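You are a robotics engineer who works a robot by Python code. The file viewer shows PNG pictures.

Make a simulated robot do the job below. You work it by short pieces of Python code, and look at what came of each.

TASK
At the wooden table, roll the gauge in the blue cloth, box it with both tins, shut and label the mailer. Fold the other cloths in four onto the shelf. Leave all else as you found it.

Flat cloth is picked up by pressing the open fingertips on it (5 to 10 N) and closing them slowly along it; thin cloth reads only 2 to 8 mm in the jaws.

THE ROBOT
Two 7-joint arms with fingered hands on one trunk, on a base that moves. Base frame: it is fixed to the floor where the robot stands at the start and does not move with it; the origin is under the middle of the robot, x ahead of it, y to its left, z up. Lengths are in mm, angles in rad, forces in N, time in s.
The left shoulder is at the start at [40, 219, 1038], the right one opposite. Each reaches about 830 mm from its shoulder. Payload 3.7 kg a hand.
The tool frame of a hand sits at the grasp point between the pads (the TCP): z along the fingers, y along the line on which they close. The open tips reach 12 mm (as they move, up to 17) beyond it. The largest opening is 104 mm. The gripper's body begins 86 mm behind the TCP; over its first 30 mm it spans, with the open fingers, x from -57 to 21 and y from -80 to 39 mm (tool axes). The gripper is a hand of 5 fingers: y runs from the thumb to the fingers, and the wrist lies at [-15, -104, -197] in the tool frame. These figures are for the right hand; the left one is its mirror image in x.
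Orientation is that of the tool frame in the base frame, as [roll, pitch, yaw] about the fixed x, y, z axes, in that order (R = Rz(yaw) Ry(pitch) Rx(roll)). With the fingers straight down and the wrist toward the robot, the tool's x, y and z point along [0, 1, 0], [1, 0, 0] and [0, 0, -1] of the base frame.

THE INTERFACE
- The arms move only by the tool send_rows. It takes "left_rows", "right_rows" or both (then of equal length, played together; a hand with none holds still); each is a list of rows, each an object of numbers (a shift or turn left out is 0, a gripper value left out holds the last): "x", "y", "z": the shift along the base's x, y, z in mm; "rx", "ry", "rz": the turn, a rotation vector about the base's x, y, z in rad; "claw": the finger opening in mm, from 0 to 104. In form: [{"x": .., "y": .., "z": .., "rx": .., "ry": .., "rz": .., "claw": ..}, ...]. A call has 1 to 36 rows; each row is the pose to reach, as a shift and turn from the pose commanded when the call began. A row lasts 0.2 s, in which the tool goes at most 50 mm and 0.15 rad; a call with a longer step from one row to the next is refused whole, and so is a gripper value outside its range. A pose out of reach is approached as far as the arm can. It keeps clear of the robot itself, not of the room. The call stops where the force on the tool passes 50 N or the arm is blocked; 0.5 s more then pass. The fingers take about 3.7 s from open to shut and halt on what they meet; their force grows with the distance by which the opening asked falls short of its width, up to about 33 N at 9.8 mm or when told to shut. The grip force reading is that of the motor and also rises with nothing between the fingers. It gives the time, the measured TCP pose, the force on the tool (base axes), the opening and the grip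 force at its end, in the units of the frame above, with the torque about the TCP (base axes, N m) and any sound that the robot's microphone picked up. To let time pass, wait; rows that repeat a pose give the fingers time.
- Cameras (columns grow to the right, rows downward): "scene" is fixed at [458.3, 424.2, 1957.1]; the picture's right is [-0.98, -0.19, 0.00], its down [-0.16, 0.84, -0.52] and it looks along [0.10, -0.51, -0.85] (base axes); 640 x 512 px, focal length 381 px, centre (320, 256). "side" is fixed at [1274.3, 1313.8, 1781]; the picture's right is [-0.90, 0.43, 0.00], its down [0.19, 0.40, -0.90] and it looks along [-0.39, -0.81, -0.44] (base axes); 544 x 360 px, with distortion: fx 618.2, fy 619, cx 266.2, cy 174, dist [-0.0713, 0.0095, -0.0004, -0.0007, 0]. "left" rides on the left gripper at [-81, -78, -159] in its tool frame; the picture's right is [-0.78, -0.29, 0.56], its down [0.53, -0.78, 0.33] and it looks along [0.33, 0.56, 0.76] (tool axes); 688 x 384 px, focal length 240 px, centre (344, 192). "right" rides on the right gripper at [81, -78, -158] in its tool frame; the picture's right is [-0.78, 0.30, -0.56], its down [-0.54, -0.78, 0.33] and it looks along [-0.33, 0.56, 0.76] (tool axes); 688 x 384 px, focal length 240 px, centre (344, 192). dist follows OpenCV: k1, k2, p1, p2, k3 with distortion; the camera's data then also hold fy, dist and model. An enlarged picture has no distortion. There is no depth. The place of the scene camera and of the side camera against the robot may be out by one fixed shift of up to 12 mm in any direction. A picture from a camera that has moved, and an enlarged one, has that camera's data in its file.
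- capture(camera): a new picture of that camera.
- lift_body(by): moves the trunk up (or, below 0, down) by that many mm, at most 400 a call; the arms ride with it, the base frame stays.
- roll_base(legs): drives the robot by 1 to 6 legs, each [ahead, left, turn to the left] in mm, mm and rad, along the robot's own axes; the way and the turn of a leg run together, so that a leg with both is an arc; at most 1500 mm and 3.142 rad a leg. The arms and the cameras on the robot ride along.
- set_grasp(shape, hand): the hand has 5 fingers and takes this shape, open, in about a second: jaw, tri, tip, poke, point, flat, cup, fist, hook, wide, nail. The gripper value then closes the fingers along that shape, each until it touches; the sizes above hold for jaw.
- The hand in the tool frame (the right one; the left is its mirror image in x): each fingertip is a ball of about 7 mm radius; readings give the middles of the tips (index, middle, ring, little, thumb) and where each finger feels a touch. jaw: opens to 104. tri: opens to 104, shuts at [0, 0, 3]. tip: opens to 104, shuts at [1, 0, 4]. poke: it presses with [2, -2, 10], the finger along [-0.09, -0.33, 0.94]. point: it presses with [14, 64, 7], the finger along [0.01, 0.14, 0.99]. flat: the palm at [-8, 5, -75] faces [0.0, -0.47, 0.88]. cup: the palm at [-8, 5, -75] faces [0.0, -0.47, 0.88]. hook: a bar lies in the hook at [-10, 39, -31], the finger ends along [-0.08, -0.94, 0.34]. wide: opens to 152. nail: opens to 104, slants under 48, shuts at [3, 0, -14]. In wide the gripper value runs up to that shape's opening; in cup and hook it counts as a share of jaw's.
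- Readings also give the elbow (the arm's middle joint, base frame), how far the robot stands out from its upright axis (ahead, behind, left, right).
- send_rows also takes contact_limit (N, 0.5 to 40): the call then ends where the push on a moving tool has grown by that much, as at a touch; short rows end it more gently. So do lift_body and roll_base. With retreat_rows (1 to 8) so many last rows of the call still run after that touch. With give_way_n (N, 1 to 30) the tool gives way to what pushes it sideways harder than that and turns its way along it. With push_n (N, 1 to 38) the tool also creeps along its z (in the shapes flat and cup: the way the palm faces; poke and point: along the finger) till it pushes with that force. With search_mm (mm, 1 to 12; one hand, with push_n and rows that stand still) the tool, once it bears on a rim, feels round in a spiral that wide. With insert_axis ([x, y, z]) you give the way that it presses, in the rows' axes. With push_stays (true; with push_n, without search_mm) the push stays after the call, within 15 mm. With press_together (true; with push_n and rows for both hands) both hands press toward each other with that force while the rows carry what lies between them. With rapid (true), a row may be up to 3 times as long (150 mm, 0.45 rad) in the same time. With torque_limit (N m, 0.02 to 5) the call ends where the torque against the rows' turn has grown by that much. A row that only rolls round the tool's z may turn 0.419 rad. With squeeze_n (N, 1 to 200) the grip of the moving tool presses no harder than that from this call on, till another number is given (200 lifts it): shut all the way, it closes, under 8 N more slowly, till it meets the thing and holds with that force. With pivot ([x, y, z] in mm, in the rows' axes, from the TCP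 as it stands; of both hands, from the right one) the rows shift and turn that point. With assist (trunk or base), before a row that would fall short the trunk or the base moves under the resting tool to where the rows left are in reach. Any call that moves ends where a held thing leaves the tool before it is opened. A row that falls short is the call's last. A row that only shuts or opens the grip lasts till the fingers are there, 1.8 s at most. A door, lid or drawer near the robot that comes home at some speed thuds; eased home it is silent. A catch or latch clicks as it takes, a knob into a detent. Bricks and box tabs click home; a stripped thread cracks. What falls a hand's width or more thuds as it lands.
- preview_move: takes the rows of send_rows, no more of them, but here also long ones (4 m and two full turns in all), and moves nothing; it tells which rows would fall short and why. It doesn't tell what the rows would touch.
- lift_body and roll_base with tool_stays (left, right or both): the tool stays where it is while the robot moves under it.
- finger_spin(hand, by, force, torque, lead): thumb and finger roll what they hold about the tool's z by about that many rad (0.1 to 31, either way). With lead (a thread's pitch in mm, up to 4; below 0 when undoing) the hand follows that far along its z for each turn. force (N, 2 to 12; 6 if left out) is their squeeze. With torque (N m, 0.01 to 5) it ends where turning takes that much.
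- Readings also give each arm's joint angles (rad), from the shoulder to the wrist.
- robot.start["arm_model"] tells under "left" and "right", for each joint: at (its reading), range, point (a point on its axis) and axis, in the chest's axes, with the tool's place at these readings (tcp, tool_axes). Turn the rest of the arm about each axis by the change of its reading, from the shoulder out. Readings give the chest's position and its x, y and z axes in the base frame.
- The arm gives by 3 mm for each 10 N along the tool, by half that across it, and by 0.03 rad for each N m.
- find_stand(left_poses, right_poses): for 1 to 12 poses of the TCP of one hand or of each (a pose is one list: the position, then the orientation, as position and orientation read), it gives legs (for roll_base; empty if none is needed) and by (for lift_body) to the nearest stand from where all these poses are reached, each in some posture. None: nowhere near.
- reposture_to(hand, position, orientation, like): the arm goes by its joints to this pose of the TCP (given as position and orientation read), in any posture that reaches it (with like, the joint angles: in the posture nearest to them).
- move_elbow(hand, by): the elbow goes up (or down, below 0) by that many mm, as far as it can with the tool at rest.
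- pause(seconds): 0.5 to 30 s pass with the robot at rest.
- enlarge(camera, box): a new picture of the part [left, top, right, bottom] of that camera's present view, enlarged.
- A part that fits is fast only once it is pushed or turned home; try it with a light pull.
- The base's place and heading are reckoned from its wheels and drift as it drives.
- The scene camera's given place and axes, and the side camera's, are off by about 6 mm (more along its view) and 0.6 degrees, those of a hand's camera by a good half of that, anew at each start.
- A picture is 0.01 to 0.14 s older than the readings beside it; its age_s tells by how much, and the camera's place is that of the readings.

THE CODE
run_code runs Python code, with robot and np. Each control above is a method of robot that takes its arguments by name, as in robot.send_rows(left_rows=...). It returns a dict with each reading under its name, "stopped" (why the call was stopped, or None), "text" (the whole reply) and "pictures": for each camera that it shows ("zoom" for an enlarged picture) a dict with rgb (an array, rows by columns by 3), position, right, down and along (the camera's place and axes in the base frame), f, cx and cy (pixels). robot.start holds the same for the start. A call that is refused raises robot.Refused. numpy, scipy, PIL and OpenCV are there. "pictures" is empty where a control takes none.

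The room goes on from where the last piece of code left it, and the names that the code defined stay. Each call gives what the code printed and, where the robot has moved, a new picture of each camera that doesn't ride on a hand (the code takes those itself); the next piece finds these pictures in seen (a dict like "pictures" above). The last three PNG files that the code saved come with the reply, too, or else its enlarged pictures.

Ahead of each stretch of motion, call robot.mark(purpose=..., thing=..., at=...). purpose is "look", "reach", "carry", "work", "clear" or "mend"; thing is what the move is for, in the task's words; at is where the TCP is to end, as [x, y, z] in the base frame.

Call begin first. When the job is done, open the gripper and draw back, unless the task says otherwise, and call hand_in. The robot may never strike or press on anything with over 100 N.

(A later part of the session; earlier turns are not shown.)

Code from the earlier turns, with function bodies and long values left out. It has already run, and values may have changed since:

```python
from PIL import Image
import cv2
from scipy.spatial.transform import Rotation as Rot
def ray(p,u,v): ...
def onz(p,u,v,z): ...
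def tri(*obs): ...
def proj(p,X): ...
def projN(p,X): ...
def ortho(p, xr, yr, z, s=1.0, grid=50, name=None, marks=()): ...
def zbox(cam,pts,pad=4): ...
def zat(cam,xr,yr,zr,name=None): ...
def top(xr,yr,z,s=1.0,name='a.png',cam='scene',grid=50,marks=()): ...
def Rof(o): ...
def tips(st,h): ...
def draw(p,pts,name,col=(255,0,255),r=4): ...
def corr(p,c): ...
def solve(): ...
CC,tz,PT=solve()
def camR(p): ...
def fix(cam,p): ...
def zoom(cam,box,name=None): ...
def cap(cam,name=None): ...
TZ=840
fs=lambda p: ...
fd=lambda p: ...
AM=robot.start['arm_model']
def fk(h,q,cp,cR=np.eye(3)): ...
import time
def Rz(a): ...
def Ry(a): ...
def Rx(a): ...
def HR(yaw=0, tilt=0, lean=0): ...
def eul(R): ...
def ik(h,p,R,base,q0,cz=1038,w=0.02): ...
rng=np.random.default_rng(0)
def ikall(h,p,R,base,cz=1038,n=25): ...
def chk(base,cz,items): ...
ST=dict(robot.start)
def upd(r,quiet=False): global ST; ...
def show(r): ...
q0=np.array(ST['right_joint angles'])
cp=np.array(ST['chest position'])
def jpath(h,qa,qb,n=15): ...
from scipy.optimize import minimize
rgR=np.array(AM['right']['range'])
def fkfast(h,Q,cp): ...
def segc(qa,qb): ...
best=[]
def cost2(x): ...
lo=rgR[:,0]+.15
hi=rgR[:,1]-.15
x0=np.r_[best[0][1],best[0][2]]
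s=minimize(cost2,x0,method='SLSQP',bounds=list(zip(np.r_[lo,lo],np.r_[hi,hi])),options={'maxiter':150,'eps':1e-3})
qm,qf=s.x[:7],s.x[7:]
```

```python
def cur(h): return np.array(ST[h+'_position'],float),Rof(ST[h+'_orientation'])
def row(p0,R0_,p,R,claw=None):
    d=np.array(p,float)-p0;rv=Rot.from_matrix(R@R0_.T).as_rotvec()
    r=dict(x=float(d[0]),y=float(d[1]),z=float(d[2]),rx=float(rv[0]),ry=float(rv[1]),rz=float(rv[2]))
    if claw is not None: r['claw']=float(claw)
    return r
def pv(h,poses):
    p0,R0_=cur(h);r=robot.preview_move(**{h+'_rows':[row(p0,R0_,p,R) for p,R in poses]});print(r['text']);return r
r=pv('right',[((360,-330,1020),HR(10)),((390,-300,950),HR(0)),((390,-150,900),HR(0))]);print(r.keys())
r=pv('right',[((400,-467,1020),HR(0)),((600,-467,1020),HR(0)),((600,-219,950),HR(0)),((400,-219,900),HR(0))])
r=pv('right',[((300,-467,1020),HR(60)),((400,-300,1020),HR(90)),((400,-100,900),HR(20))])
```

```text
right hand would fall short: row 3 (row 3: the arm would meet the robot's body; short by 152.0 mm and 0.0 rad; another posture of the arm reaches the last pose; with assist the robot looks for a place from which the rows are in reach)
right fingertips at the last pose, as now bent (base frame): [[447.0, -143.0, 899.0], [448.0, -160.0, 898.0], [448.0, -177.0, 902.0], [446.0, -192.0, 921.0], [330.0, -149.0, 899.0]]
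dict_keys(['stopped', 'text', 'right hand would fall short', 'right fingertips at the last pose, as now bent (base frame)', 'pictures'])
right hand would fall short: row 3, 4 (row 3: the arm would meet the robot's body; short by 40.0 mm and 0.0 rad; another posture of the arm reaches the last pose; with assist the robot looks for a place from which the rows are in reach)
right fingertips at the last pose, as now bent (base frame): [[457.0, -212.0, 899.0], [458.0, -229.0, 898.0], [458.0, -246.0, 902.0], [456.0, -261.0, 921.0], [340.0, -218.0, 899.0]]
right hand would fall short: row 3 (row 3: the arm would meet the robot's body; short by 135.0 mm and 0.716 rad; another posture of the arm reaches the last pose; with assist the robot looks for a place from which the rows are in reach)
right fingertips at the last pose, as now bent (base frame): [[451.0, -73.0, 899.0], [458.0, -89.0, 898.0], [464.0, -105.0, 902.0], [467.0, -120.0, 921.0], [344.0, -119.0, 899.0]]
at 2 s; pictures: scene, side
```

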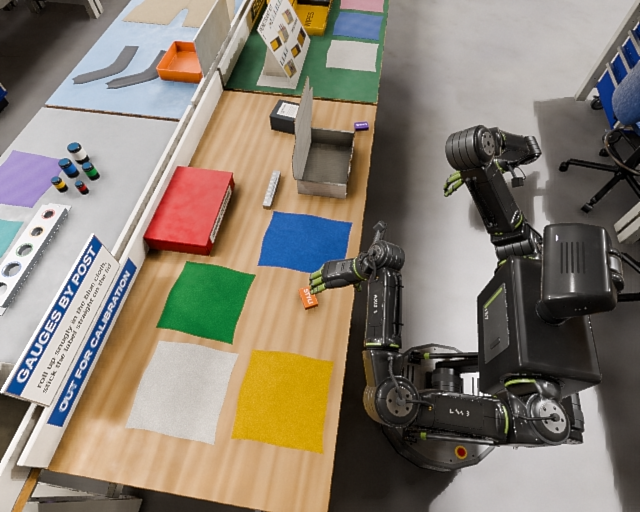

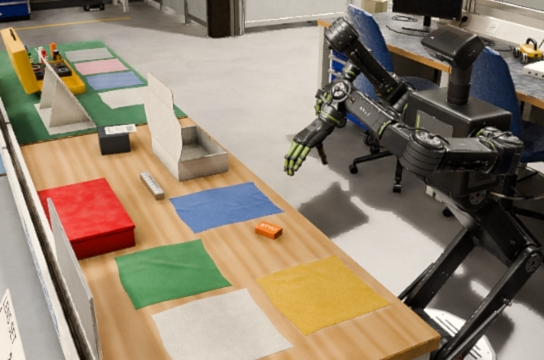

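```python
def mk(j2min,devmax,j4max,j6max=None):
    def c2(x):
        qm,qf=x[:7],x[7:];c=0
        for a,b in((q0,qm),(qm,qf)):
            dev,sink,pen,L,T=segc(a,b);c+=L+12*max(dev-devmax,0)+12*max(sink-15,0)+3*pen+60*np.abs(b-a).max()
        t,R,pts,_=fk('right',qf,cp)
        c+=2*np.linalg.norm(t-[400,-340,1030])+400*np.linalg.norm(Rot.from_matrix(R@HR(15,-10).T).as_rotvec())
        return c
    lo=rgR[:,0]+.2;lo[1]=j2min;hi=rgR[:,1]-.2;hi[3]=j4max
    lo2=lo.copy();hi2=hi.copy();hi2[3]=2.3;hi2[5]=-0.8
    out=[]
    for k in range(5):
        x0=np.r_[qm,qf]+np.r_[rng.normal(0,0.35,7),np.zeros(7)];x0=np.clip(x0,np.r_[lo,lo2],np.r_[hi,hi2])
        s=minimize(c2,x0,method='SLSQP',bounds=list(zip(np.r_[lo,lo2],np.r_[hi,hi2])),options={'maxiter':80,'eps':1e-3});out.append((s.fun,s.x))
    f,x=min(out,key=lambda o:o[0]);a,b=x[:7],x[7:]
    print(round(f),a,b,[np.round(segc(u,v)[:4]) for u,v in((q0,a),(a,b))],fk('right',a,cp)[0].round(),eul(fk('right',a,cp)[1]),fk('right',a,cp)[2][3].round())
    return a,b
cands=[mk(0.45,150,2.1),mk(0.7,170,1.9),mk(0.3,120,1.7)]
t,R,pts,_=fk('right',qm,cp);pv('right',[(t,R)])
```

```text
1417 [-0.16  0.46  1.5   1.42  2.61 -0.96  0.08] [ 0.39  1.02  0.33  2.25  1.26 -1.69  0.27] [array([132.,  20.,   0., 606.]), array([ 96.,   0.,   0., 514.])] [ 153. -696. 1095.] [ 0.35 -0.67  3.11] [  -2. -378.  846.]
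1481 [-0.22  0.7   1.57  1.09  2.66 -1.01 -0.15] [ 0.45  0.91  0.34  2.24  1.21 -1.81  0.22] [array([116.,  21.,   0., 601.]), array([ 91.,   0.,   0., 559.])] [ 130. -770. 1117.] [ 0.5  -0.72  2.82] [ -10. -439.  894.]
1361 [-0.14  0.34  1.73  1.46  2.33 -0.95 -0.59] [ 0.3   1.08  0.37  2.26  1.29 -1.6   0.28] [array([111.,  15.,   0., 546.]), array([118.,   0.,   0., 566.])] [ 109. -717. 1019.] [ 1.08 -0.8   1.82] [  -3. -344.  829.]
right hand would fall short: row 1 (row 1: joint 1, 6 at its end (1 is at the shoulder); short by 72.0 mm and 0.977 rad; another posture of the arm reaches the last pose; with assist the robot looks for a place from which the rows are in reach)
right fingertips at the last pose, as now bent (base frame): [[114.0, -592.0, 1156.0], [118.0, -608.0, 1151.0], [116.0, -624.0, 1143.0], [101.0, -638.0, 1132.0], [135.0, -551.0, 1048.0]]
at 2 s; pictures: scene, side
```

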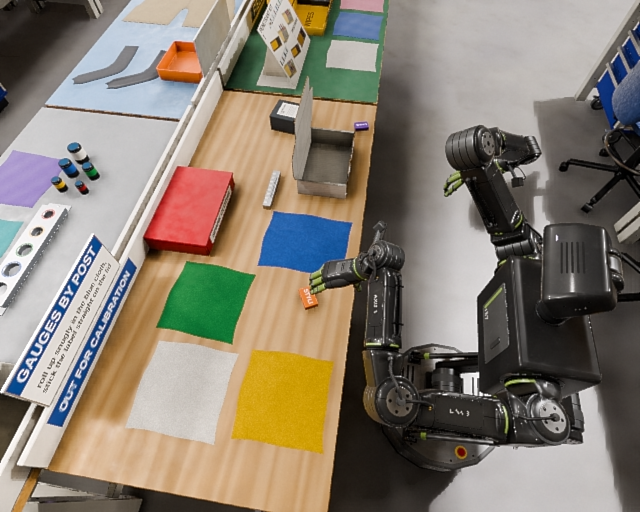

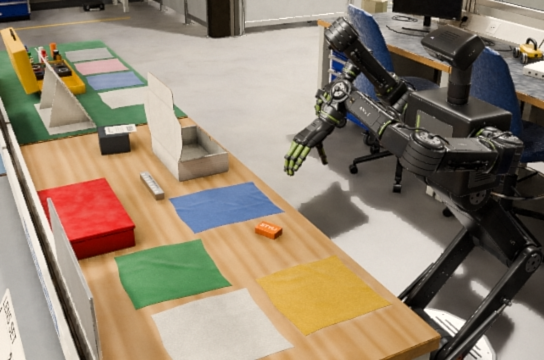

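```python
robot.mark(purpose='reach',thing='blue cloth',at=[400,-340,1030])
def rep(h,q):
    t,R,pts,_=fk(h,q,np.array(ST['chest position']),np.array(ST['chest axes']).T)
    try: upd(robot.reposture_to(hand=h,position=[float(v) for v in t],orientation=[float(v) for v in eul(R)],like=[float(v) for v in q]));return True
    except robot.Refused as e: print('refused',e);return False
for a,b in(cands[2],cands[0],cands[1]):
    if rep('right',a):
        rep('right',b);break
```

```text
refused it found no way there; nothing moved
refused it found no way there; nothing moved
refused it found no way there; nothing moved
at 2 s; pictures: scene, side
```

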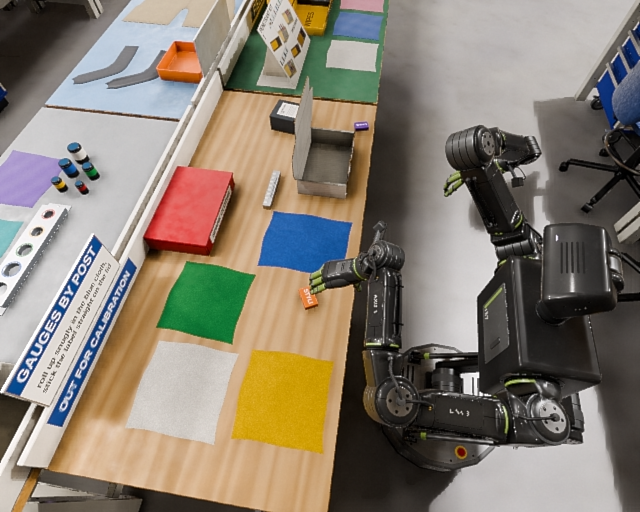

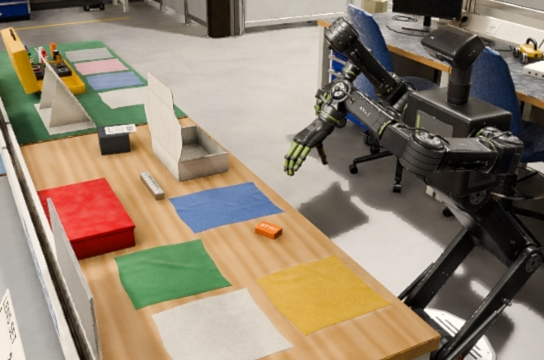

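```python
fam=[]
for p,R in[((420,-420,1000),HR(10,-15)),((420,-500,980),HR(0,-30)),((400,-330,1000),HR(30,-20)),((300,-600,950),HR(-20,-20)),((250,-550,930),HR(0,0))]:
    for sd in([1.5,0.9,-1.4,2.1,1.0,-1.3,1.2],[0.3,0.9,0.2,2.1,1.3,-1.5,0.3],[1.5,0.9,-1.4,2.1,-2.1,1.3,-1.9],[0.3,0.9,0.2,2.1,-1.8,1.5,-2.7]):
        q,e,pts,m=ik('right',np.array(p,float),R,cp[:2],np.array(sd),cp[2],w=6)
        if e<3 and m>0.08: fam.append((sd[5]>0,q))
fam.sort(key=lambda f:f[0])
t0=time.time()
for f,q in fam:
    print(q,np.round(segc(q0,q)[:2]),end=' ')
    if rep('right',q): break
print(time.time()-t0)
```

```text
[ 1.61  1.78 -1.45  2.1   1.49 -0.82  0.21] [613.   0.] refused it found no way there; nothing moved
[ 0.13  0.94  0.58  2.1   1.18 -1.54  0.02] [464.   0.] refused it found no way there; nothing moved
[ 1.38  1.96 -1.51  2.05  1.24 -0.28  0.37] [587.   0.] refused it found no way there; nothing moved
[-0.04  0.7   0.85  2.05  1.09 -1.3  -0.22] [412.   0.] refused it found no way there; nothing moved
[ 1.68  1.78 -1.54  2.23  1.72 -0.7  -0.1 ] [608.   0.] refused it found no way there; nothing moved
[ 0.14  0.84  0.54  2.23  1.38 -1.51 -0.13] [456.   0.] refused it found no way there; nothing moved
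[ 1.55  2.25 -1.63  2.05  1.29 -0.53  0.31] [592.   0.] refused it found no way there; nothing moved
[-0.2   0.64  1.21  2.04  0.97 -1.51 -0.21] [375.   0.] t 11.4 stopped: None base [1.2, -0.9, 0.0] chest [0.5, -2.4, 1117.7]
  left [503.1, -44.6, 1061.8] [-3.136, 0.002, 1.578] F [0.0, 0.0, -0.1] w 103.6 0.0 q [ 1.78  0.17 -1.37  1.58  1.15 -1.69  1.35] elb [348.2, 253.1, 1189.0]
  right [300.5, -600.0, 948.9] [2.799, 0.0, 1.22] F [-0.1, -0.2, 0.2] w 103.9 0.0 q [-0.68  0.77  1.26  2.05  1.14 -1.16  0.01] elb [-89.1, -454.0, 946.9]
5.478603839874268
at 11 s; pictures: scene, side
```

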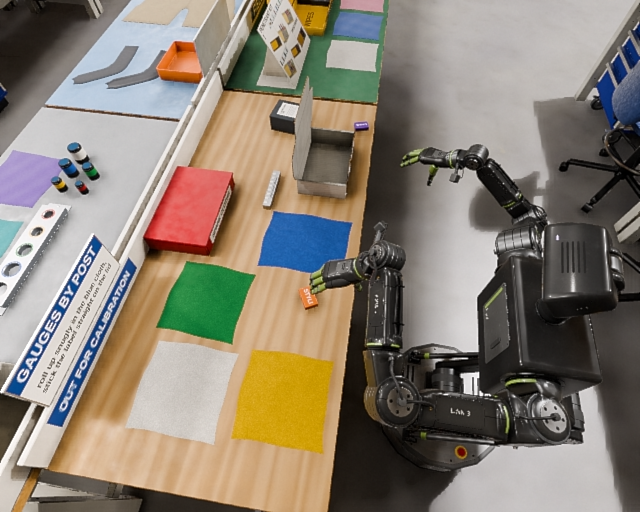

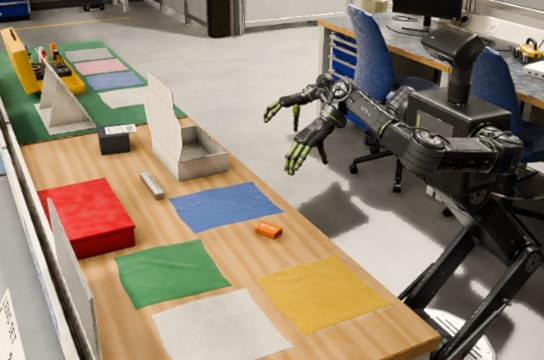

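```python
r=pv('right',[((380,-330,1020),HR(10)),((390,-300,950),HR(0)),((390,-200,900),HR(0,0,-8))])
q0=np.array(ST['right_joint angles']);cp=np.array(ST['chest position'])
for sd in([1.5,0.9,-1.4,2.1,1.0,-1.3,1.2],[0.9,1.2,-0.6,2.1,1.3,-1.5,0.8]):
    q,e,pts,m=ik('right',np.array([390,-300,1000.]),HR(10),cp[:2],np.array(sd),cp[2],w=6);print(q,np.round(segc(q0,q)[:4]),pts[3])
```

```text
every row is in reach
right fingertips at the last pose, as now bent (base frame): [[447.0, -193.0, 898.0], [448.0, -210.0, 894.0], [448.0, -227.0, 896.0], [446.0, -245.0, 913.0], [330.0, -199.0, 898.0]]
[ 1.6   1.48 -1.29  2.3   1.38 -1.29  0.69] [ 78.   0. 227. 480.] [  88.43 -533.89 1126.3 ]
[ 0.9   1.4  -0.53  2.3   1.35 -1.41  0.66] [ 66.   0. 323. 393.] [ 100.03 -530.91 1093.31]
at 11 s; pictures: scene, side
```

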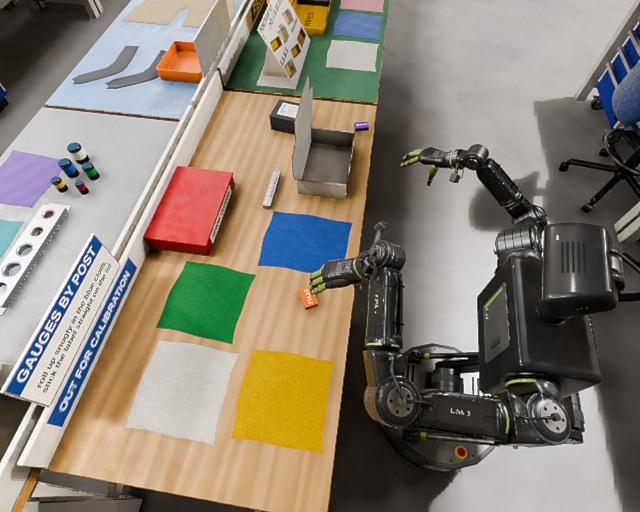

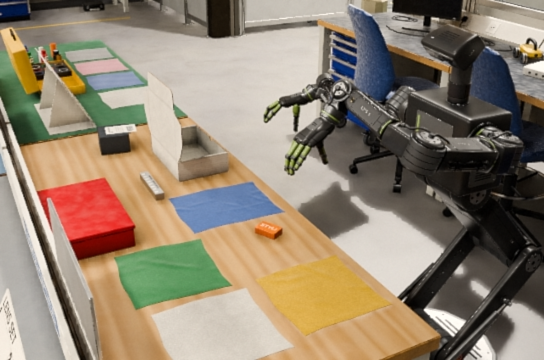

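```python
from scipy.interpolate import CubicHermiteSpline
CMD={h:cur(h) for h in('left','right')};CLAW={'left':104.,'right':104.}
def sync(hs=('left','right')):
    for h in hs: CMD[h]=cur(h)
def _slopes(t,Y):
    d=np.diff(Y,axis=0)/np.diff(t)[:,None];m=np.zeros_like(Y)
    for i in range(1,len(t)-1):
        a,b=d[i-1],d[i];ok=a*b>0
        m[i]=np.where(ok,2*a*b/np.where(ok,a+b,1),0)
    m[0]=d[0]*0.6;m[-1]=d[-1]*0.4
    return m
def plan(W,v=38,w=0.115,ns=None):
    # W: hand -> list of (p,R,claw or None); ns: least rows per leg
    hs=list(W);K=len(W[hs[0]]);Y={}
    for h in hs:
        p0,R0_=CMD[h];c=CLAW[h];y=[np.r_[0,0,0,0,0,0,c]]
        for p,R,cl in W[h]:
            c=c if cl is None else cl
            y.append(np.r_[np.array(p,float)-p0,Rot.from_matrix(R@R0_.T).as_rotvec(),c])
        Y[h]=np.array(y)
    vs=np.broadcast_to(v,(K,))
    n=np.array([max(1,ns[k] if ns else 1,*[int(np.ceil(max(np.linalg.norm(Y[h][k+1,:3]-Y[h][k,:3])/vs[k],np.linalg.norm(Y[h][k+1,3:6]-Y[h][k,3:6])/w)-1e-6)) for h in hs]) for k in range(K)])
    for it in range(40):
        t=np.r_[0,np.cumsum(n)].astype(float);tt=np.arange(0,t[-1]+1);out={};bad=None
        for h in hs:
            Z=CubicHermiteSpline(t,Y[h],_slopes(t,Y[h]))(tt);Z[:,6]=np.interp(tt,t,Y[h][:,6])
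            dp=np.linalg.norm(np.diff(Z[:,:3],axis=0),axis=1);Rr=Rot.from_rotvec(Z[:,3:6]);da=(Rr[1:]*Rr[:-1].inv()).magnitude()
            b=np.where((dp>49)|(da>0.147))[0]
            if len(b): bad=np.searchsorted(t,b[0],side='right')-1
            out[h]=Z[1:]
        if bad is None: return out
        n[bad]+=1
def torows(Z,claw=True):
    return [dict(x=float(z[0]),y=float(z[1]),z=float(z[2]),rx=float(z[3]),ry=float(z[4]),rz=float(z[5]),**({'claw':float(np.clip(z[6],0,152))} if claw else {})) for z in Z]
def go(W,v=38,w=0.115,ns=None,dry=False,quiet=False,force=False,**kw):
    out=plan(W,v,w,ns);hs=list(W);n=len(out[hs[0]])
    usec={h:any(x[2] is not None for x in W[h]) for h in hs}
    assert n<=36,('too many rows',n)
    args={h+'_rows':torows(out[h],usec[h]) for h in hs}
    pr=robot.preview_move(**args);ok='every row is in reach' in pr['text']
    if dry or not ok:
        print('rows',n,pr['text'].split('\n')[0] if ok else pr['text'])
        if dry: return ok
        if not force: raise RuntimeError('not in reach')
    r=upd(robot.send_rows(**args,**kw),quiet)
    for h in hs:
        CLAW[h]=out[h][-1,6]
        if r['stopped'] or any(k in kw for k in('push_n','give_way_n')) or not ok: CMD[h]=cur(h)
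        else: CMD[h]=(np.array(W[h][-1][0],float),W[h][-1][1])
    if r['stopped'] and quiet: show(r)
    return r
robot.mark(purpose='reach',thing='blue cloth',at=[365,-300,1000])
go({'right':[((365,-300,1000),HR(10),42)]})
```

```text
t 13.8 stopped: None base [1.2, -0.9, 0.0] chest [1.3, -2.1, 1117.6]
  left [503.3, -44.9, 1061.7] [-3.136, 0.002, 1.578] F [-0.1, -0.1, 0.0] w 103.6 0.0 q [ 1.78  0.17 -1.37  1.58  1.15 -1.69  1.35] elb [348.2, 252.0, 1189.0]
  right [364.4, -299.8, 999.3] [3.14, -0.004, 1.743] F [-0.4, -0.5, 0.0] w 37.0 0.0 q [-0.62  1.6   0.96  2.39  1.42 -1.28  0.71] elb [63.0, -536.1, 1131.0]
  | right joints allow a turn about the tool's z of: [2.269, -3.665]
at 14 s; pictures: scene, side
```

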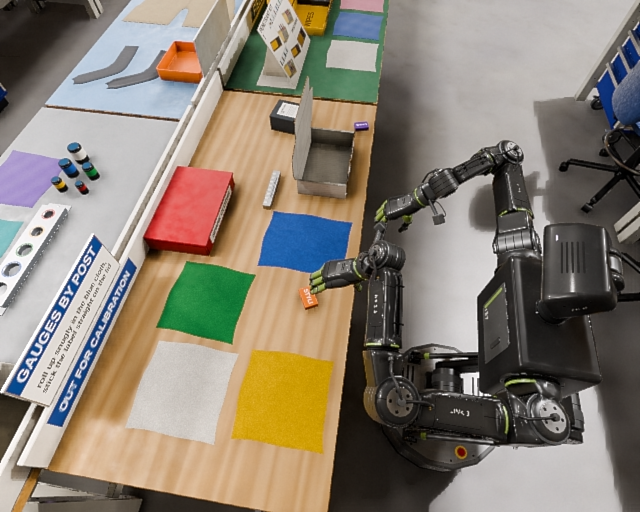

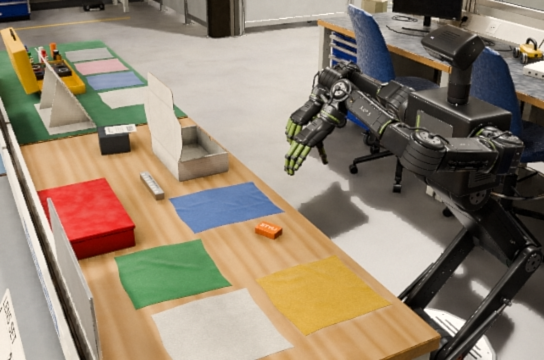

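```python
cp=np.array(ST['chest position'])
q,e,pts,m=ik('right',np.array([365,-300,990.]),HR(10),cp[:2],np.array([1.55,1.45,-1.25,2.35,1.38,-1.29,0.7]),cp[2],w=8);print(q,pts[3])
ok=rep('right',q);sync()
if ok and ST['right_joint angles'][0]>0.5:
    robot.mark(purpose='reach',thing='gauge',at=[743,-405,1062])
    upd(robot.roll_base(legs=[[240,-360,0]]));sync()
```

```text
[ 1.55  1.56 -1.25  2.39  1.38 -1.27  0.71] [  63.05 -536.6  1124.85]
t 18.9 stopped: None base [1.2, -0.9, 0.0] chest [1.6, -2.1, 1120.1]
  left [503.5, -44.4, 1061.6] [-3.137, 0.002, 1.576] F [-0.2, -0.3, -0.1] w 103.6 0.0 q [ 1.78  0.17 -1.37  1.58  1.14 -1.69  1.35] elb [347.9, 252.9, 1190.1]
  right [365.2, -300.0, 988.9] [-3.142, -0.011, 1.733] F [-0.3, -0.2, -0.1] w 41.2 0.1 q [-0.64  1.58  0.93  2.4   1.38 -1.25  0.73] elb [60.9, -536.0, 1128.9]
at 19 s; pictures: scene, side
```

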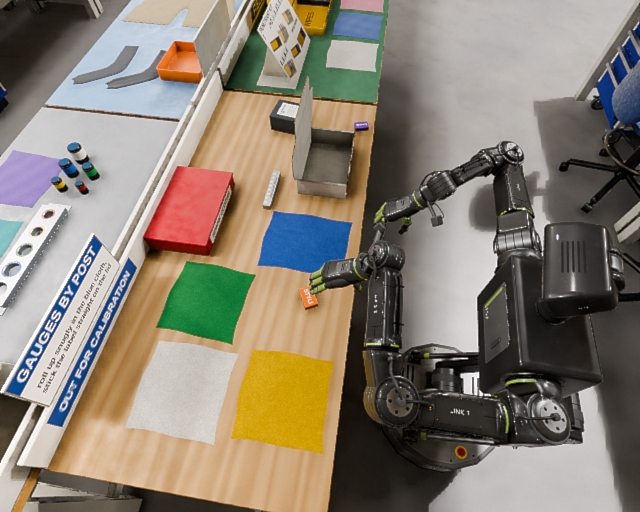

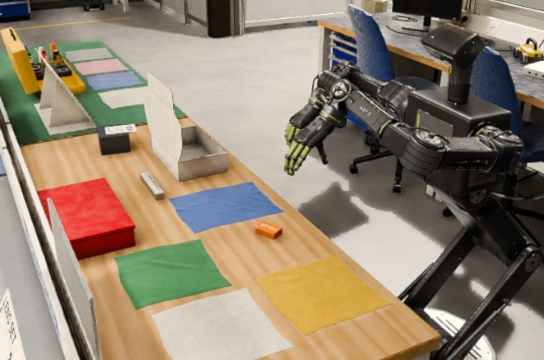

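```python
robot.mark(purpose='reach',thing='gauge',at=[743,-405,1062])
upd(robot.roll_base(legs=[[240,-360,0]]));sync()
Lp=cap('left','a.png');Rp=cap('right','b.png')
```

```text
t 22.2 stopped: None base [240.5, -368.6, -0.002] chest [243.2, -370.2, 1114.0]
  left [745.4, -414.1, 1061.9] [-3.137, 0.002, 1.574] F [0.1, -0.1, 0.0] w 103.6 0.1 q [ 1.8   0.17 -1.37  1.57  1.16 -1.69  1.35] elb [589.1, -117.1, 1189.9]
  right [605.8, -669.5, 988.8] [-3.14, -0.011, 1.73] F [0.2, -0.2, 0.0] w 41.2 0.0 q [-0.85  1.58  1.17  2.4   1.4  -1.27  0.72] elb [303.1, -903.9, 1124.0]
at 22 s; pictures: scene, side, a.png, b.png
```

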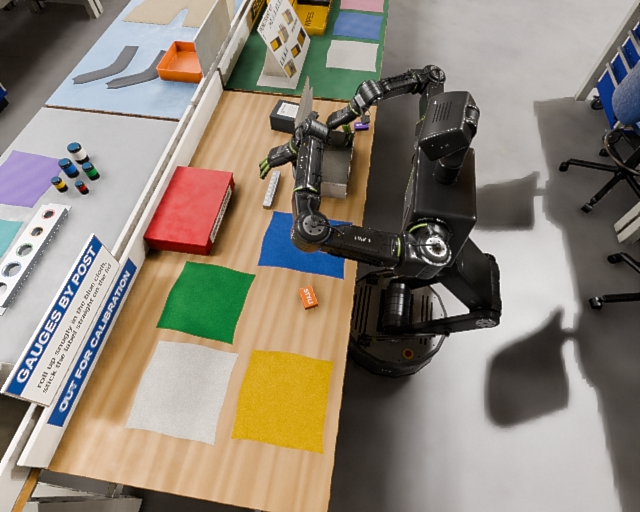

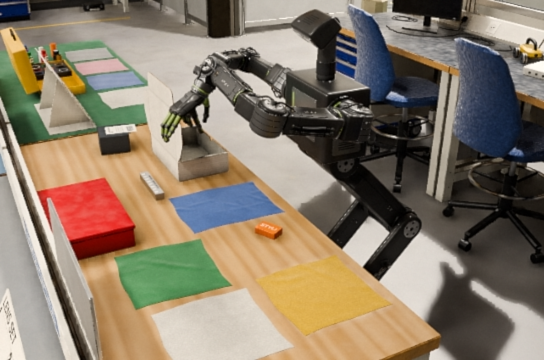

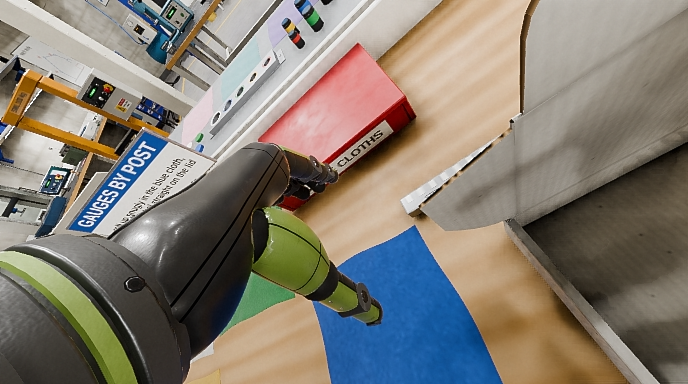

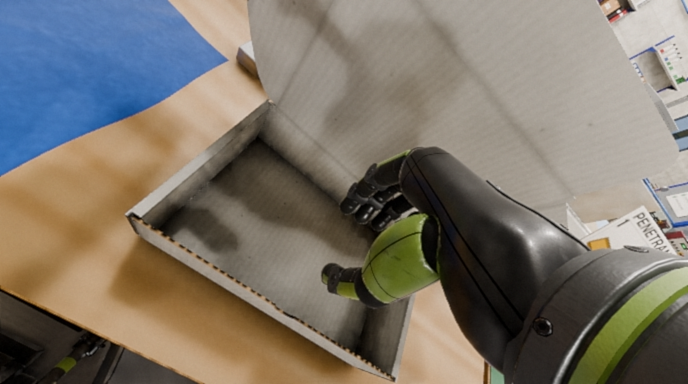

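```python
l1=zoom('left',[380,100,560,260],'a.png');r1=zoom('right',[110,0,350,230],'b.png')
for nm,p,uv,z in[('bFR',Lp,(414,225),841),('bFR',Rp,(229,61),841),('FLt',Rp,(126,215),915.7),('FRt',Rp,(394,380),915),('BLt',Rp,(269,100),916.5),('BLt',Lp,(505,222),916.5),('gNLt',Lp,(408,212),865)]:
    print(nm,onz(p,*uv,z),PT.get(nm))
def onplane(p,u,v,P0,n):
    o,d=ray(p,u,v);return o+d*((np.array(P0)-o)@n)/(d@n)
def front(p,P0,e1,e2,r1_,r2_,s=2,name='a.png',grid=20):
    a=np.arange(r1_[0],r1_[1],1/s);b=np.arange(r2_[1],r2_[0],-1/s);B,A=np.meshgrid(b,a,indexing='ij')
    X=np.array(P0)+A[...,None]*np.array(e1)+B[...,None]*np.array(e2);u,v=projN(p,X)
    im=np.ascontiguousarray(cv2.remap(p['rgb'],(u-.5).astype(np.float32),(v-.5).astype(np.float32),cv2.INTER_LINEAR));ov=im.copy()
    for x in np.arange(np.ceil(r1_[0]/grid)*grid,r1_[1],grid): c=int((x-r1_[0])*s);cv2.line(ov,(c,0),(c,im.shape[0]),(255,255,255),1);cv2.putText(im,str(int(x)),(c,10),0,.35,(255,255,0),1);cv2.putText(ov,str(int(x)),(c,10),0,.35,(255,255,0),1)
    for x in np.arange(np.ceil(r2_[0]/grid)*grid,r2_[1],grid): c=int((r2_[1]-x)*s);cv2.line(ov,(0,c),(im.shape[1],c),(255,255,255),1);cv2.putText(im,str(int(x)),(0,c),0,.35,(255,255,0),1);cv2.putText(ov,str(int(x)),(0,c),0,.35,(255,255,0),1)
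    Image.fromarray(cv2.addWeighted(im,.8,ov,.2,0)).save(name)
ey=np.array([0.032,-1,0]);ey/=np.linalg.norm(ey)
front(fix('side',zoom('side',[125,65,255,151])['raw']),(733.5,-672,916),ey,(0,0,1),(-220,220),(-20,270),2,'c.png')
```

```text
bFR [ 803.78 -427.56  841.  ] [ 799.11 -424.18  841.03]
bFR [ 791.91 -429.09  841.  ] [ 799.11 -424.18  841.03]
FLt [ 542.38 -534.74  915.7 ] [ 544.18 -532.71  915.69]
FRt [ 553.76 -822.04  915.  ] [ 554.31 -830.52  915.04]
BLt [ 721.31 -530.24  916.5 ] [ 728.19 -525.87  916.59]
BLt [ 729.85 -529.17  916.5 ] [ 728.19 -525.87  916.59]
gNLt [ 818.15 -433.36  865.  ] None
at 22 s; pictures: a.png, b.png, c.png
```

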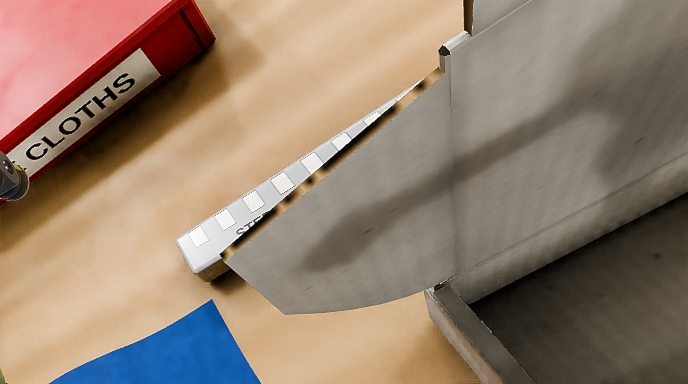

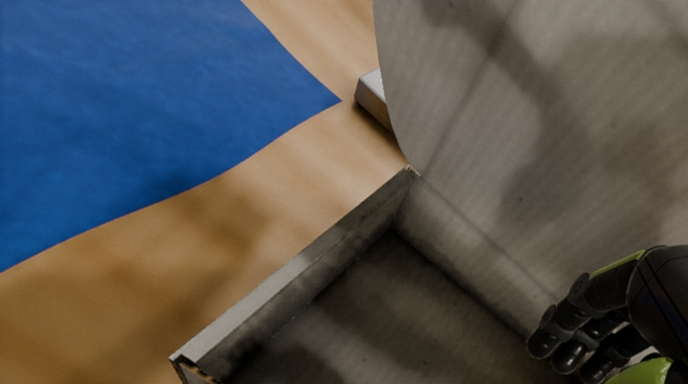

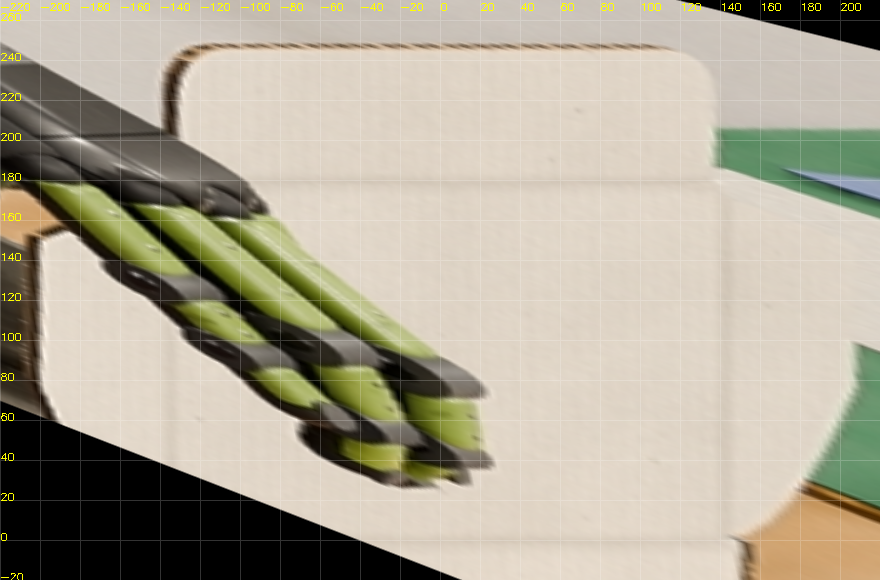

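```python
Rg=HR(-4,6,24)
def lidclear(p,R):
    out=[]
    for nm,t,rad in(('cam',(-81,-78,-159),25),('wrist',(14,-104,-197),58),('j7',(14,-72,-153),42),('thumb',(0,-60,-100),22)):
        X=np.array(p)+R@np.array(t);d=[]
        for (y0,y1,z1) in((-478,-870,1066),(-510,-840,1082),(-540,-812,1162)):
            d.append(np.linalg.norm([X[0]-731,max(X[1]-y0,0),max(X[2]-z1,0)]))
        out.append(min(d)-rad)
    return np.round(out)
W={'left':[((828,-445,1010),HR(-3,5,18),75),((832,-500,925),Rg,62),((831,-508,890),Rg,58)]}
Z=plan(W)['left'];p0,R0_=CMD['left']
for z in Z: print(lidclear(p0+z[:3],Rot.from_rotvec(z[3:6]).as_matrix()@R0_),end=' ')
print(lidclear((831,-508,861),Rg))
robot.mark(purpose='reach',thing='gauge',at=[831,-508,862])
go(W,v=30,ns=[6,4,3])
Lp=cap('left','a.png');zoom('side',[120,90,260,210],'b.png');zoom('scene',[240,130,340,210],'c.png')
```

```text
[ 58. 125. 113.  86.] [ 56. 122. 109.  77.] [ 59. 118.  97.  71.] [48. 93. 74. 54.] [38. 61. 49. 43.] [26. 33. 33. 36.] [16. 14. 26. 33.] [16. 14. 26. 33.]
t 25.7 stopped: None base [240.5, -368.6, -0.002] chest [243.4, -370.5, 1111.6]
  left [829.8, -507.2, 891.1] [-3.025, 0.415, 1.548] F [0.1, -0.2, 0.1] w 59.4 0.0 q [ 1.38  0.04 -1.38  1.15  1.01 -1.07  1.24] elb [595.1, -157.0, 1056.0]
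  right [606.0, -669.6, 988.9] [3.141, -0.009, 1.731] F [0.1, 0.0, 0.2] w 41.2 0.2 q [-0.85  1.59  1.17  2.4   1.41 -1.28  0.72] elb [303.0, -903.8, 1122.0]
  | left joints allow a turn about the tool's z of: [1.396, -0.873]
at 26 s; pictures: scene, side, a.png, b.png, c.png
```

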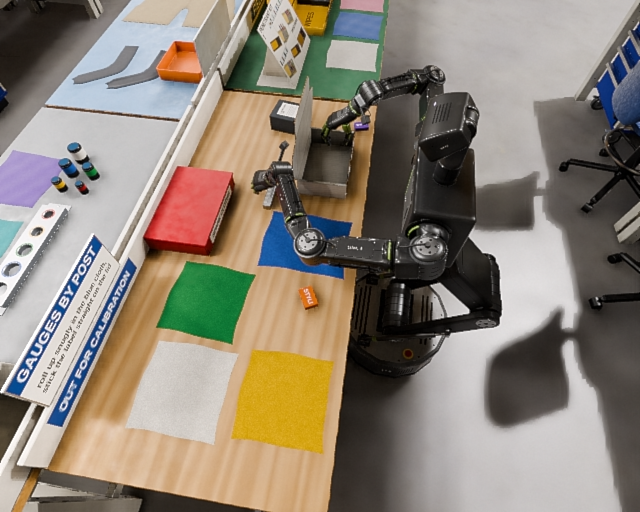

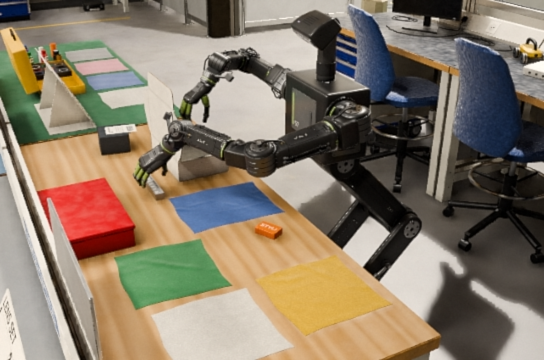

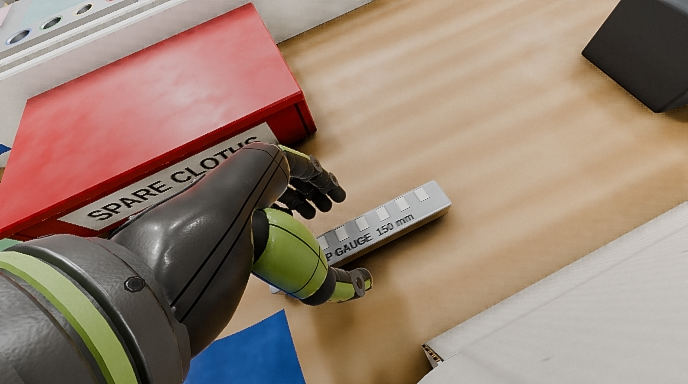

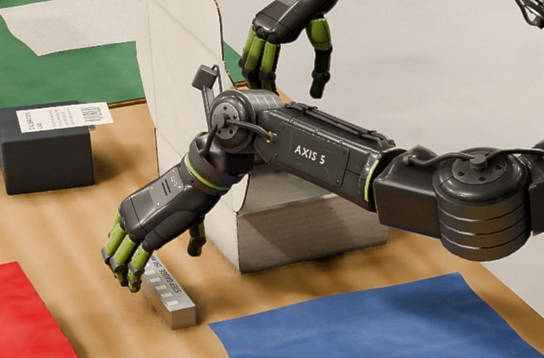

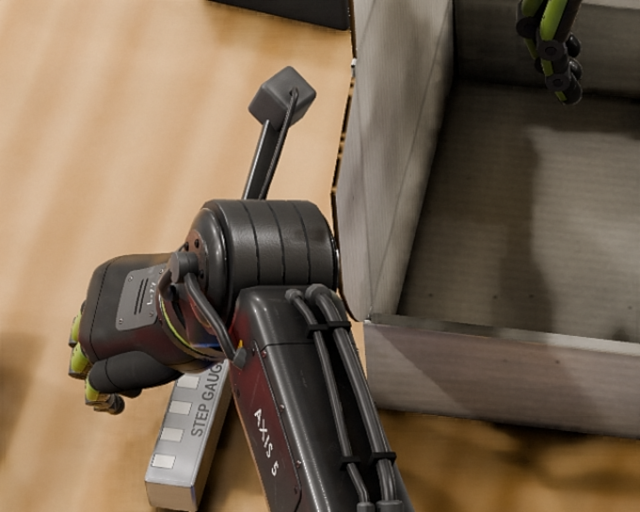

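```python
print(onz(Lp,434,180,865),onz(Lp,451,203,865),onz(Lp,283,309,841),tips(ST,'left').round(1))
robot.mark(purpose='reach',thing='gauge',at=[831,-508,862])
r=go({'left':[((831,-508,857),Rg,None)]},v=5,contact_limit=3)
print(tips(ST,'left').round(1))
```

```text
[ 849.3 -606.7  865. ] [ 822.3  -607.09  865.  ] [ 804.72 -426.74  841.  ] [[ 866.2 -516.2  885.6]
 [ 866.2 -500.9  879.8]
 [ 866.9 -484.6  876.6]
 [ 870.5 -465.8  881.6]
 [ 791.  -505.7  892.5]]
t 27.9 stopped: stopped in row 7 (left hand): the force on the tool changed by as much as was asked; the commanded pose now lies on the row's line, as far along as the tool got base [240.5, -368.6, -0.002] chest [243.5, -370.5, 1113.8]
  left [830.1, -506.9, 863.0] [-3.027, 0.413, 1.547] F [0.0, 0.0, 1.5] w 59.1 0.1 q [ 1.34  0.04 -1.42  1.13  0.98 -1.01  1.25] elb [592.1, -158.0, 1046.0]
  right [605.9, -669.5, 988.8] [-3.14, -0.011, 1.731] F [0.3, -0.3, 0.3] w 41.2 0.1 q [-0.85  1.58  1.17  2.4   1.4  -1.27  0.72] elb [303.1, -903.9, 1124.0]
  | left_touch: [-, -, [30.7, 37.4, 7.3], -, -]
  | left joints allow a turn about the tool's z of: [1.396, -0.873]
  | stopped in row 7 (left hand): the force on the tool changed by as much as was asked; the commanded pose now lies on the row's line, as far along as the tool got
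[[ 866.5 -515.9  857.6]
 [ 866.6 -500.6  851.8]
 [ 867.4 -484.9  846.9]
 [ 870.8 -465.5  853.6]
 [ 792.9 -506.   864.6]]
at 28 s; pictures: scene, side
```

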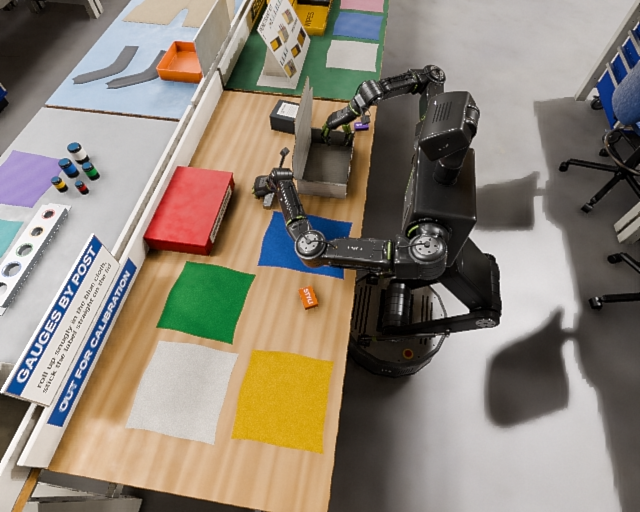

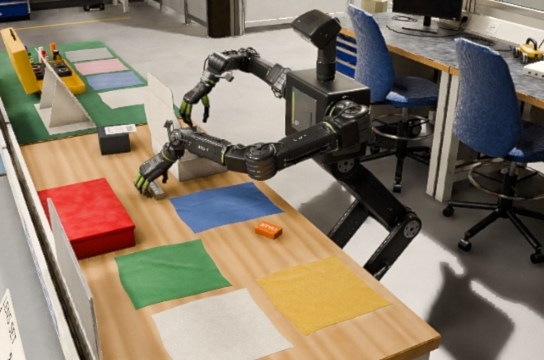

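```python
print(ST['left_fingertips'])
ft=np.array([[-6,21.5,4.5],[11,21.5,4.5],[28,22,1.5],[42.5,23,-13],[0,-22,3.]])
for yaw,tilt,lean,y in[(-4,6,24,-507),(-6,3,20,-502),(-8,2,20,-502),(-6,0,22,-504),(-8,3,17,-498)]:
    R=HR(yaw,tilt,lean);h=(ft@R.T)[:,2];z=847-h.min();print(yaw,tilt,lean,y,'z',round(z,1),(h+z-839.5).round(1),lidclear((833,y,z),R))
zoom('side',[140,125,215,190],'a.png');cap('left','b.png');zoom('scene',[262,135,322,190],'c.png')
```

```text
[[-5.3, 37.3, 4.0], [11.1, 36.9, 3.2], [27.4, 37.2, 1.3], [42.6, 38.5, -12.9], [-0.6, -37.1, 2.8]]
-4 6 24 -507 z 862.0 [18.6 11.7  7.5 14.7 22.1] [18. 15. 28. 35.]
-6 3 20 -502 z 859.1 [16.3 10.5  7.5 16.1 18. ] [ 6. 10. 23. 31.]
-8 2 20 -502 z 858.7 [16.3 10.5  7.5 16.1 17.2] [ 3. 13. 25. 32.]
-6 0 22 -504 z 858.9 [17.5 11.1  7.5 15.5 16.6] [-2. 14. 22. 27.]
-8 3 17 -498 z 857.8 [14.6  9.6  7.5 17.1 16.5] [ 5.  8. 24. 32.]
at 28 s; pictures: a.png, b.png, c.png
```

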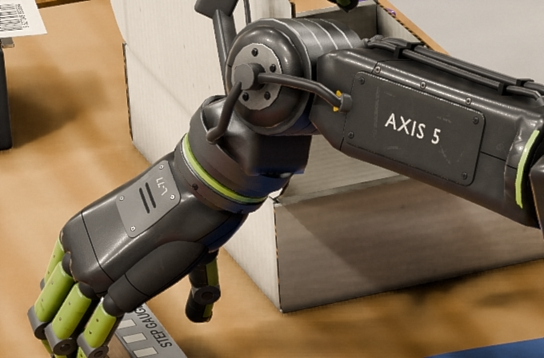

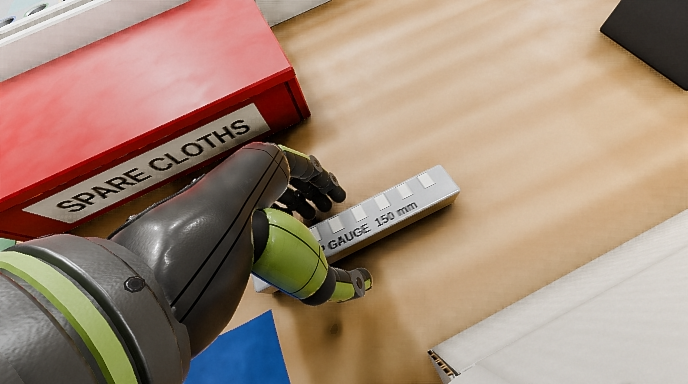

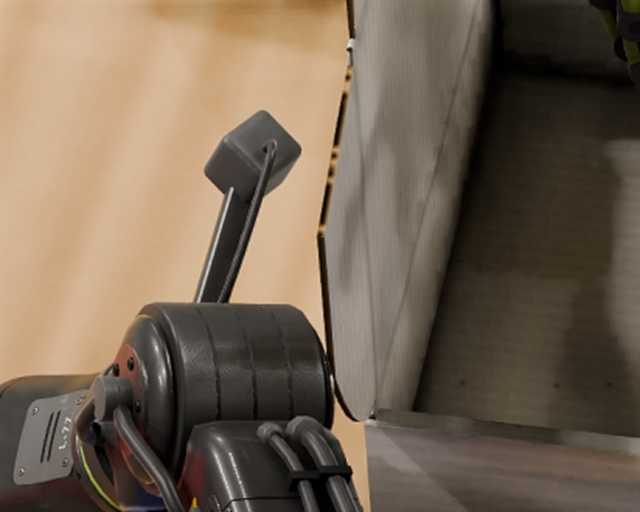

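```python
Rg=HR(-4,3.5,19)
robot.mark(purpose='reach',thing='gauge',at=[833,-505,859.5])
r=go({'left':[((833,-505,860),Rg,36),((833,-505,859.3),Rg,0)]},ns=[4,2])
print(tips(ST,'left').round(1))
cap('left','a.png')
```

```text
t 29.2 stopped: stopped in row 4 (left hand): the held thing left the tool; the commanded pose is now the measured one base [240.5, -368.6, -0.002] chest [243.6, -370.5, 1113.8]
  left [833.2, -505.0, 859.5] [-3.075, 0.337, 1.52] F [1.0, -0.1, 0.4] w 36.1 0.0 q [ 1.36  0.01 -1.45  1.12  0.93 -1.04  1.25] elb [593.0, -165.2, 1049.9]
  right [605.8, -669.5, 988.9] [3.141, -0.009, 1.731] F [0.3, -0.3, 0.4] w 41.2 0.0 q [-0.85  1.58  1.17  2.4   1.4  -1.27  0.72] elb [303.1, -903.9, 1124.0]
  | left_touch: [[-5.4, 19.5, 3.7], -, -, -, -]
  | left joints allow a turn about the tool's z of: [1.396, -0.873]
  | stopped in row 4 (left hand): the held thing left the tool; the commanded pose is now the measured one
[[ 858.7 -514.2  856.2]
 [ 860.1 -497.1  849.6]
 [ 859.  -482.   848. ]
 [ 864.4 -462.5  855.7]
 [ 807.2 -504.   858.7]]
at 29 s; pictures: scene, side, a.png
```

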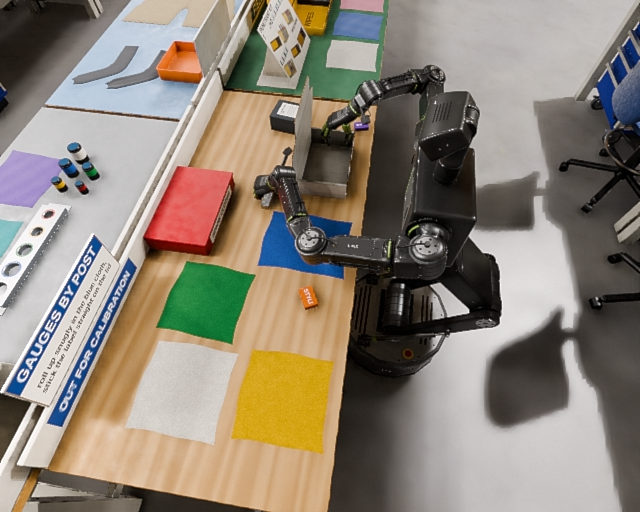

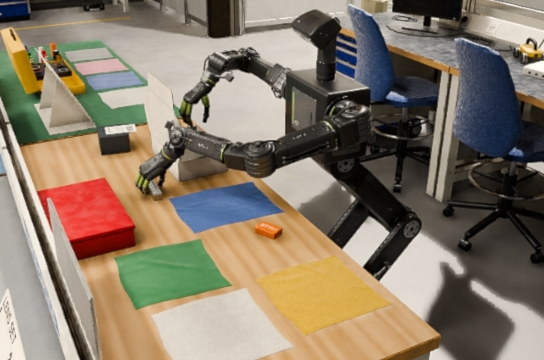

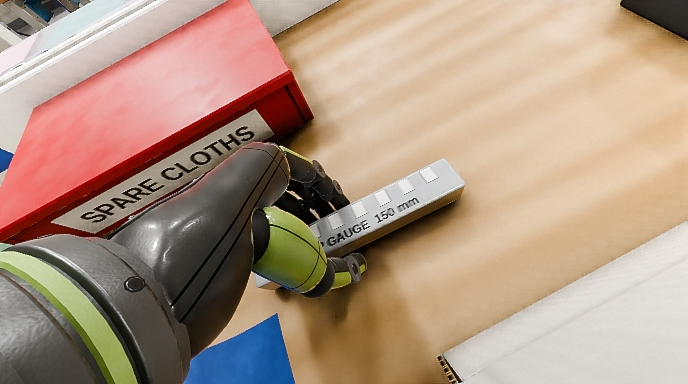

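```python
def grip(W,n=1,**kw):
    r=upd(robot.send_rows(**{h+'_rows':[{'claw':float(c)}]*n for h,c in W.items()},**kw))
    for h,c in W.items(): CLAW[h]=c
    if r['stopped'] or 'push_n' in kw: sync(list(W))
    return r
grip({'left':0})
print(tips(ST,'left').round(1))
Lp=cap('left','a.png')
```

```text
t 30.5 stopped: None base [240.5, -368.6, -0.002] chest [243.4, -370.5, 1113.8]
  left [833.0, -505.4, 859.4] [-3.077, 0.34, 1.517] F [-0.2, -0.7, 0.0] w 25.5 33.0 q [ 1.36  0.01 -1.45  1.12  0.93 -1.03  1.25] elb [593.0, -165.2, 1049.9]
  right [605.9, -669.6, 988.9] [3.141, -0.011, 1.73] F [0.3, -0.4, 0.3] w 41.2 0.0 q [-0.85  1.58  1.17  2.4   1.4  -1.27  0.72] elb [303.1, -903.9, 1124.0]
  | left_mean force: [0.06, -0.12, 0.2]
  | left_touch: [[-6.4, 19.5, 3.5], [10.5, 17.8, 4.0], [27.2, 15.8, 0.0], -, [-0.9, -11.5, 2.3]]
  | right_mean force: [0.33, -0.35, 0.32]
  | left joints allow a turn about the tool's z of: [1.396, -0.873]
[[ 855.6 -514.1  856.1]
 [ 855.  -498.1  850.4]
 [ 855.6 -480.7  849.1]
 [ 856.7 -463.2  856. ]
 [ 816.7 -505.8  859.4]]
at 31 s; pictures: scene, side, a.png
```

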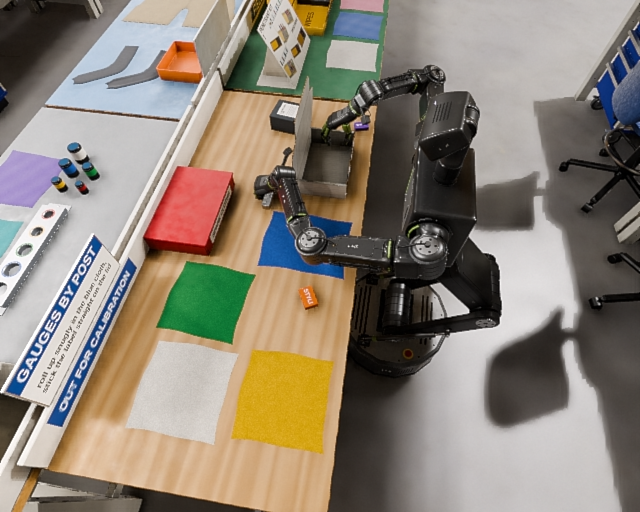

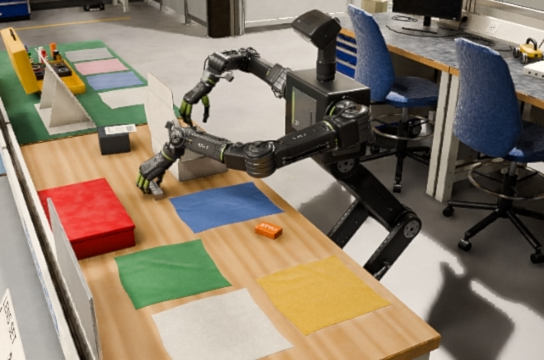

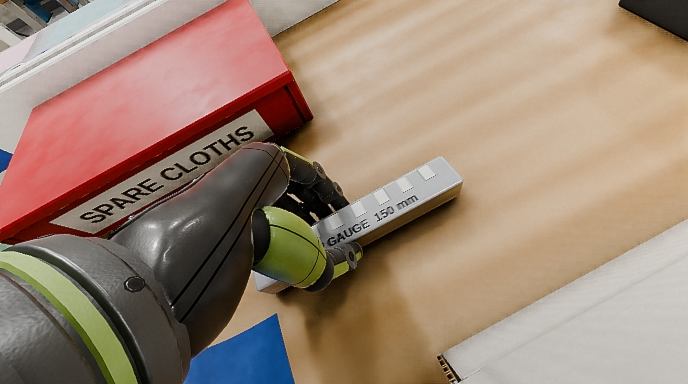

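```python
robot.mark(purpose='carry',thing='gauge',at=[620,-298,861])
Rg2=Rz(-0.5)@Rg
r=go({'left':[((836,-495,885),Rg,None),((815,-385,905),Rg,None),((700,-310,900),Rg2,None),((620,-298,873),Rg2,None)]},v=[10,30,32,25])
Lp=cap('left','a.png');top([440,860],[-480,-130],TZ,2,'b.png',grid=20);zoom('side',[160,150,300,243],'c.png')
```

```text
t 34.9 stopped: None base [240.5, -368.6, -0.002] chest [242.8, -369.0, 1113.0]
  left [620.2, -298.5, 873.1] [-3.075, 0.329, 1.514] F [0.3, -0.2, -3.6] w 24.1 33.0 q [ 1.24  0.86 -1.43  2.38  0.78 -1.29  1.6 ] elb [493.8, 77.9, 1043.9]
  right [605.9, -669.2, 988.9] [3.141, -0.009, 1.73] F [-0.1, -0.2, 0.0] w 41.2 0.1 q [-0.85  1.58  1.17  2.39  1.4  -1.27  0.72] elb [301.9, -904.0, 1122.0]
  | left_touch: [[-6.5, 19.0, 4.6], [9.8, 17.7, 4.7], [27.5, 16.5, 0.1], [42.9, 15.0, -12.3], [0.9, -12.3, 1.7]]
  | left joints allow a turn about the tool's z of: [0.873, -1.571]
at 35 s; pictures: scene, side, a.png, b.png, c.png
```

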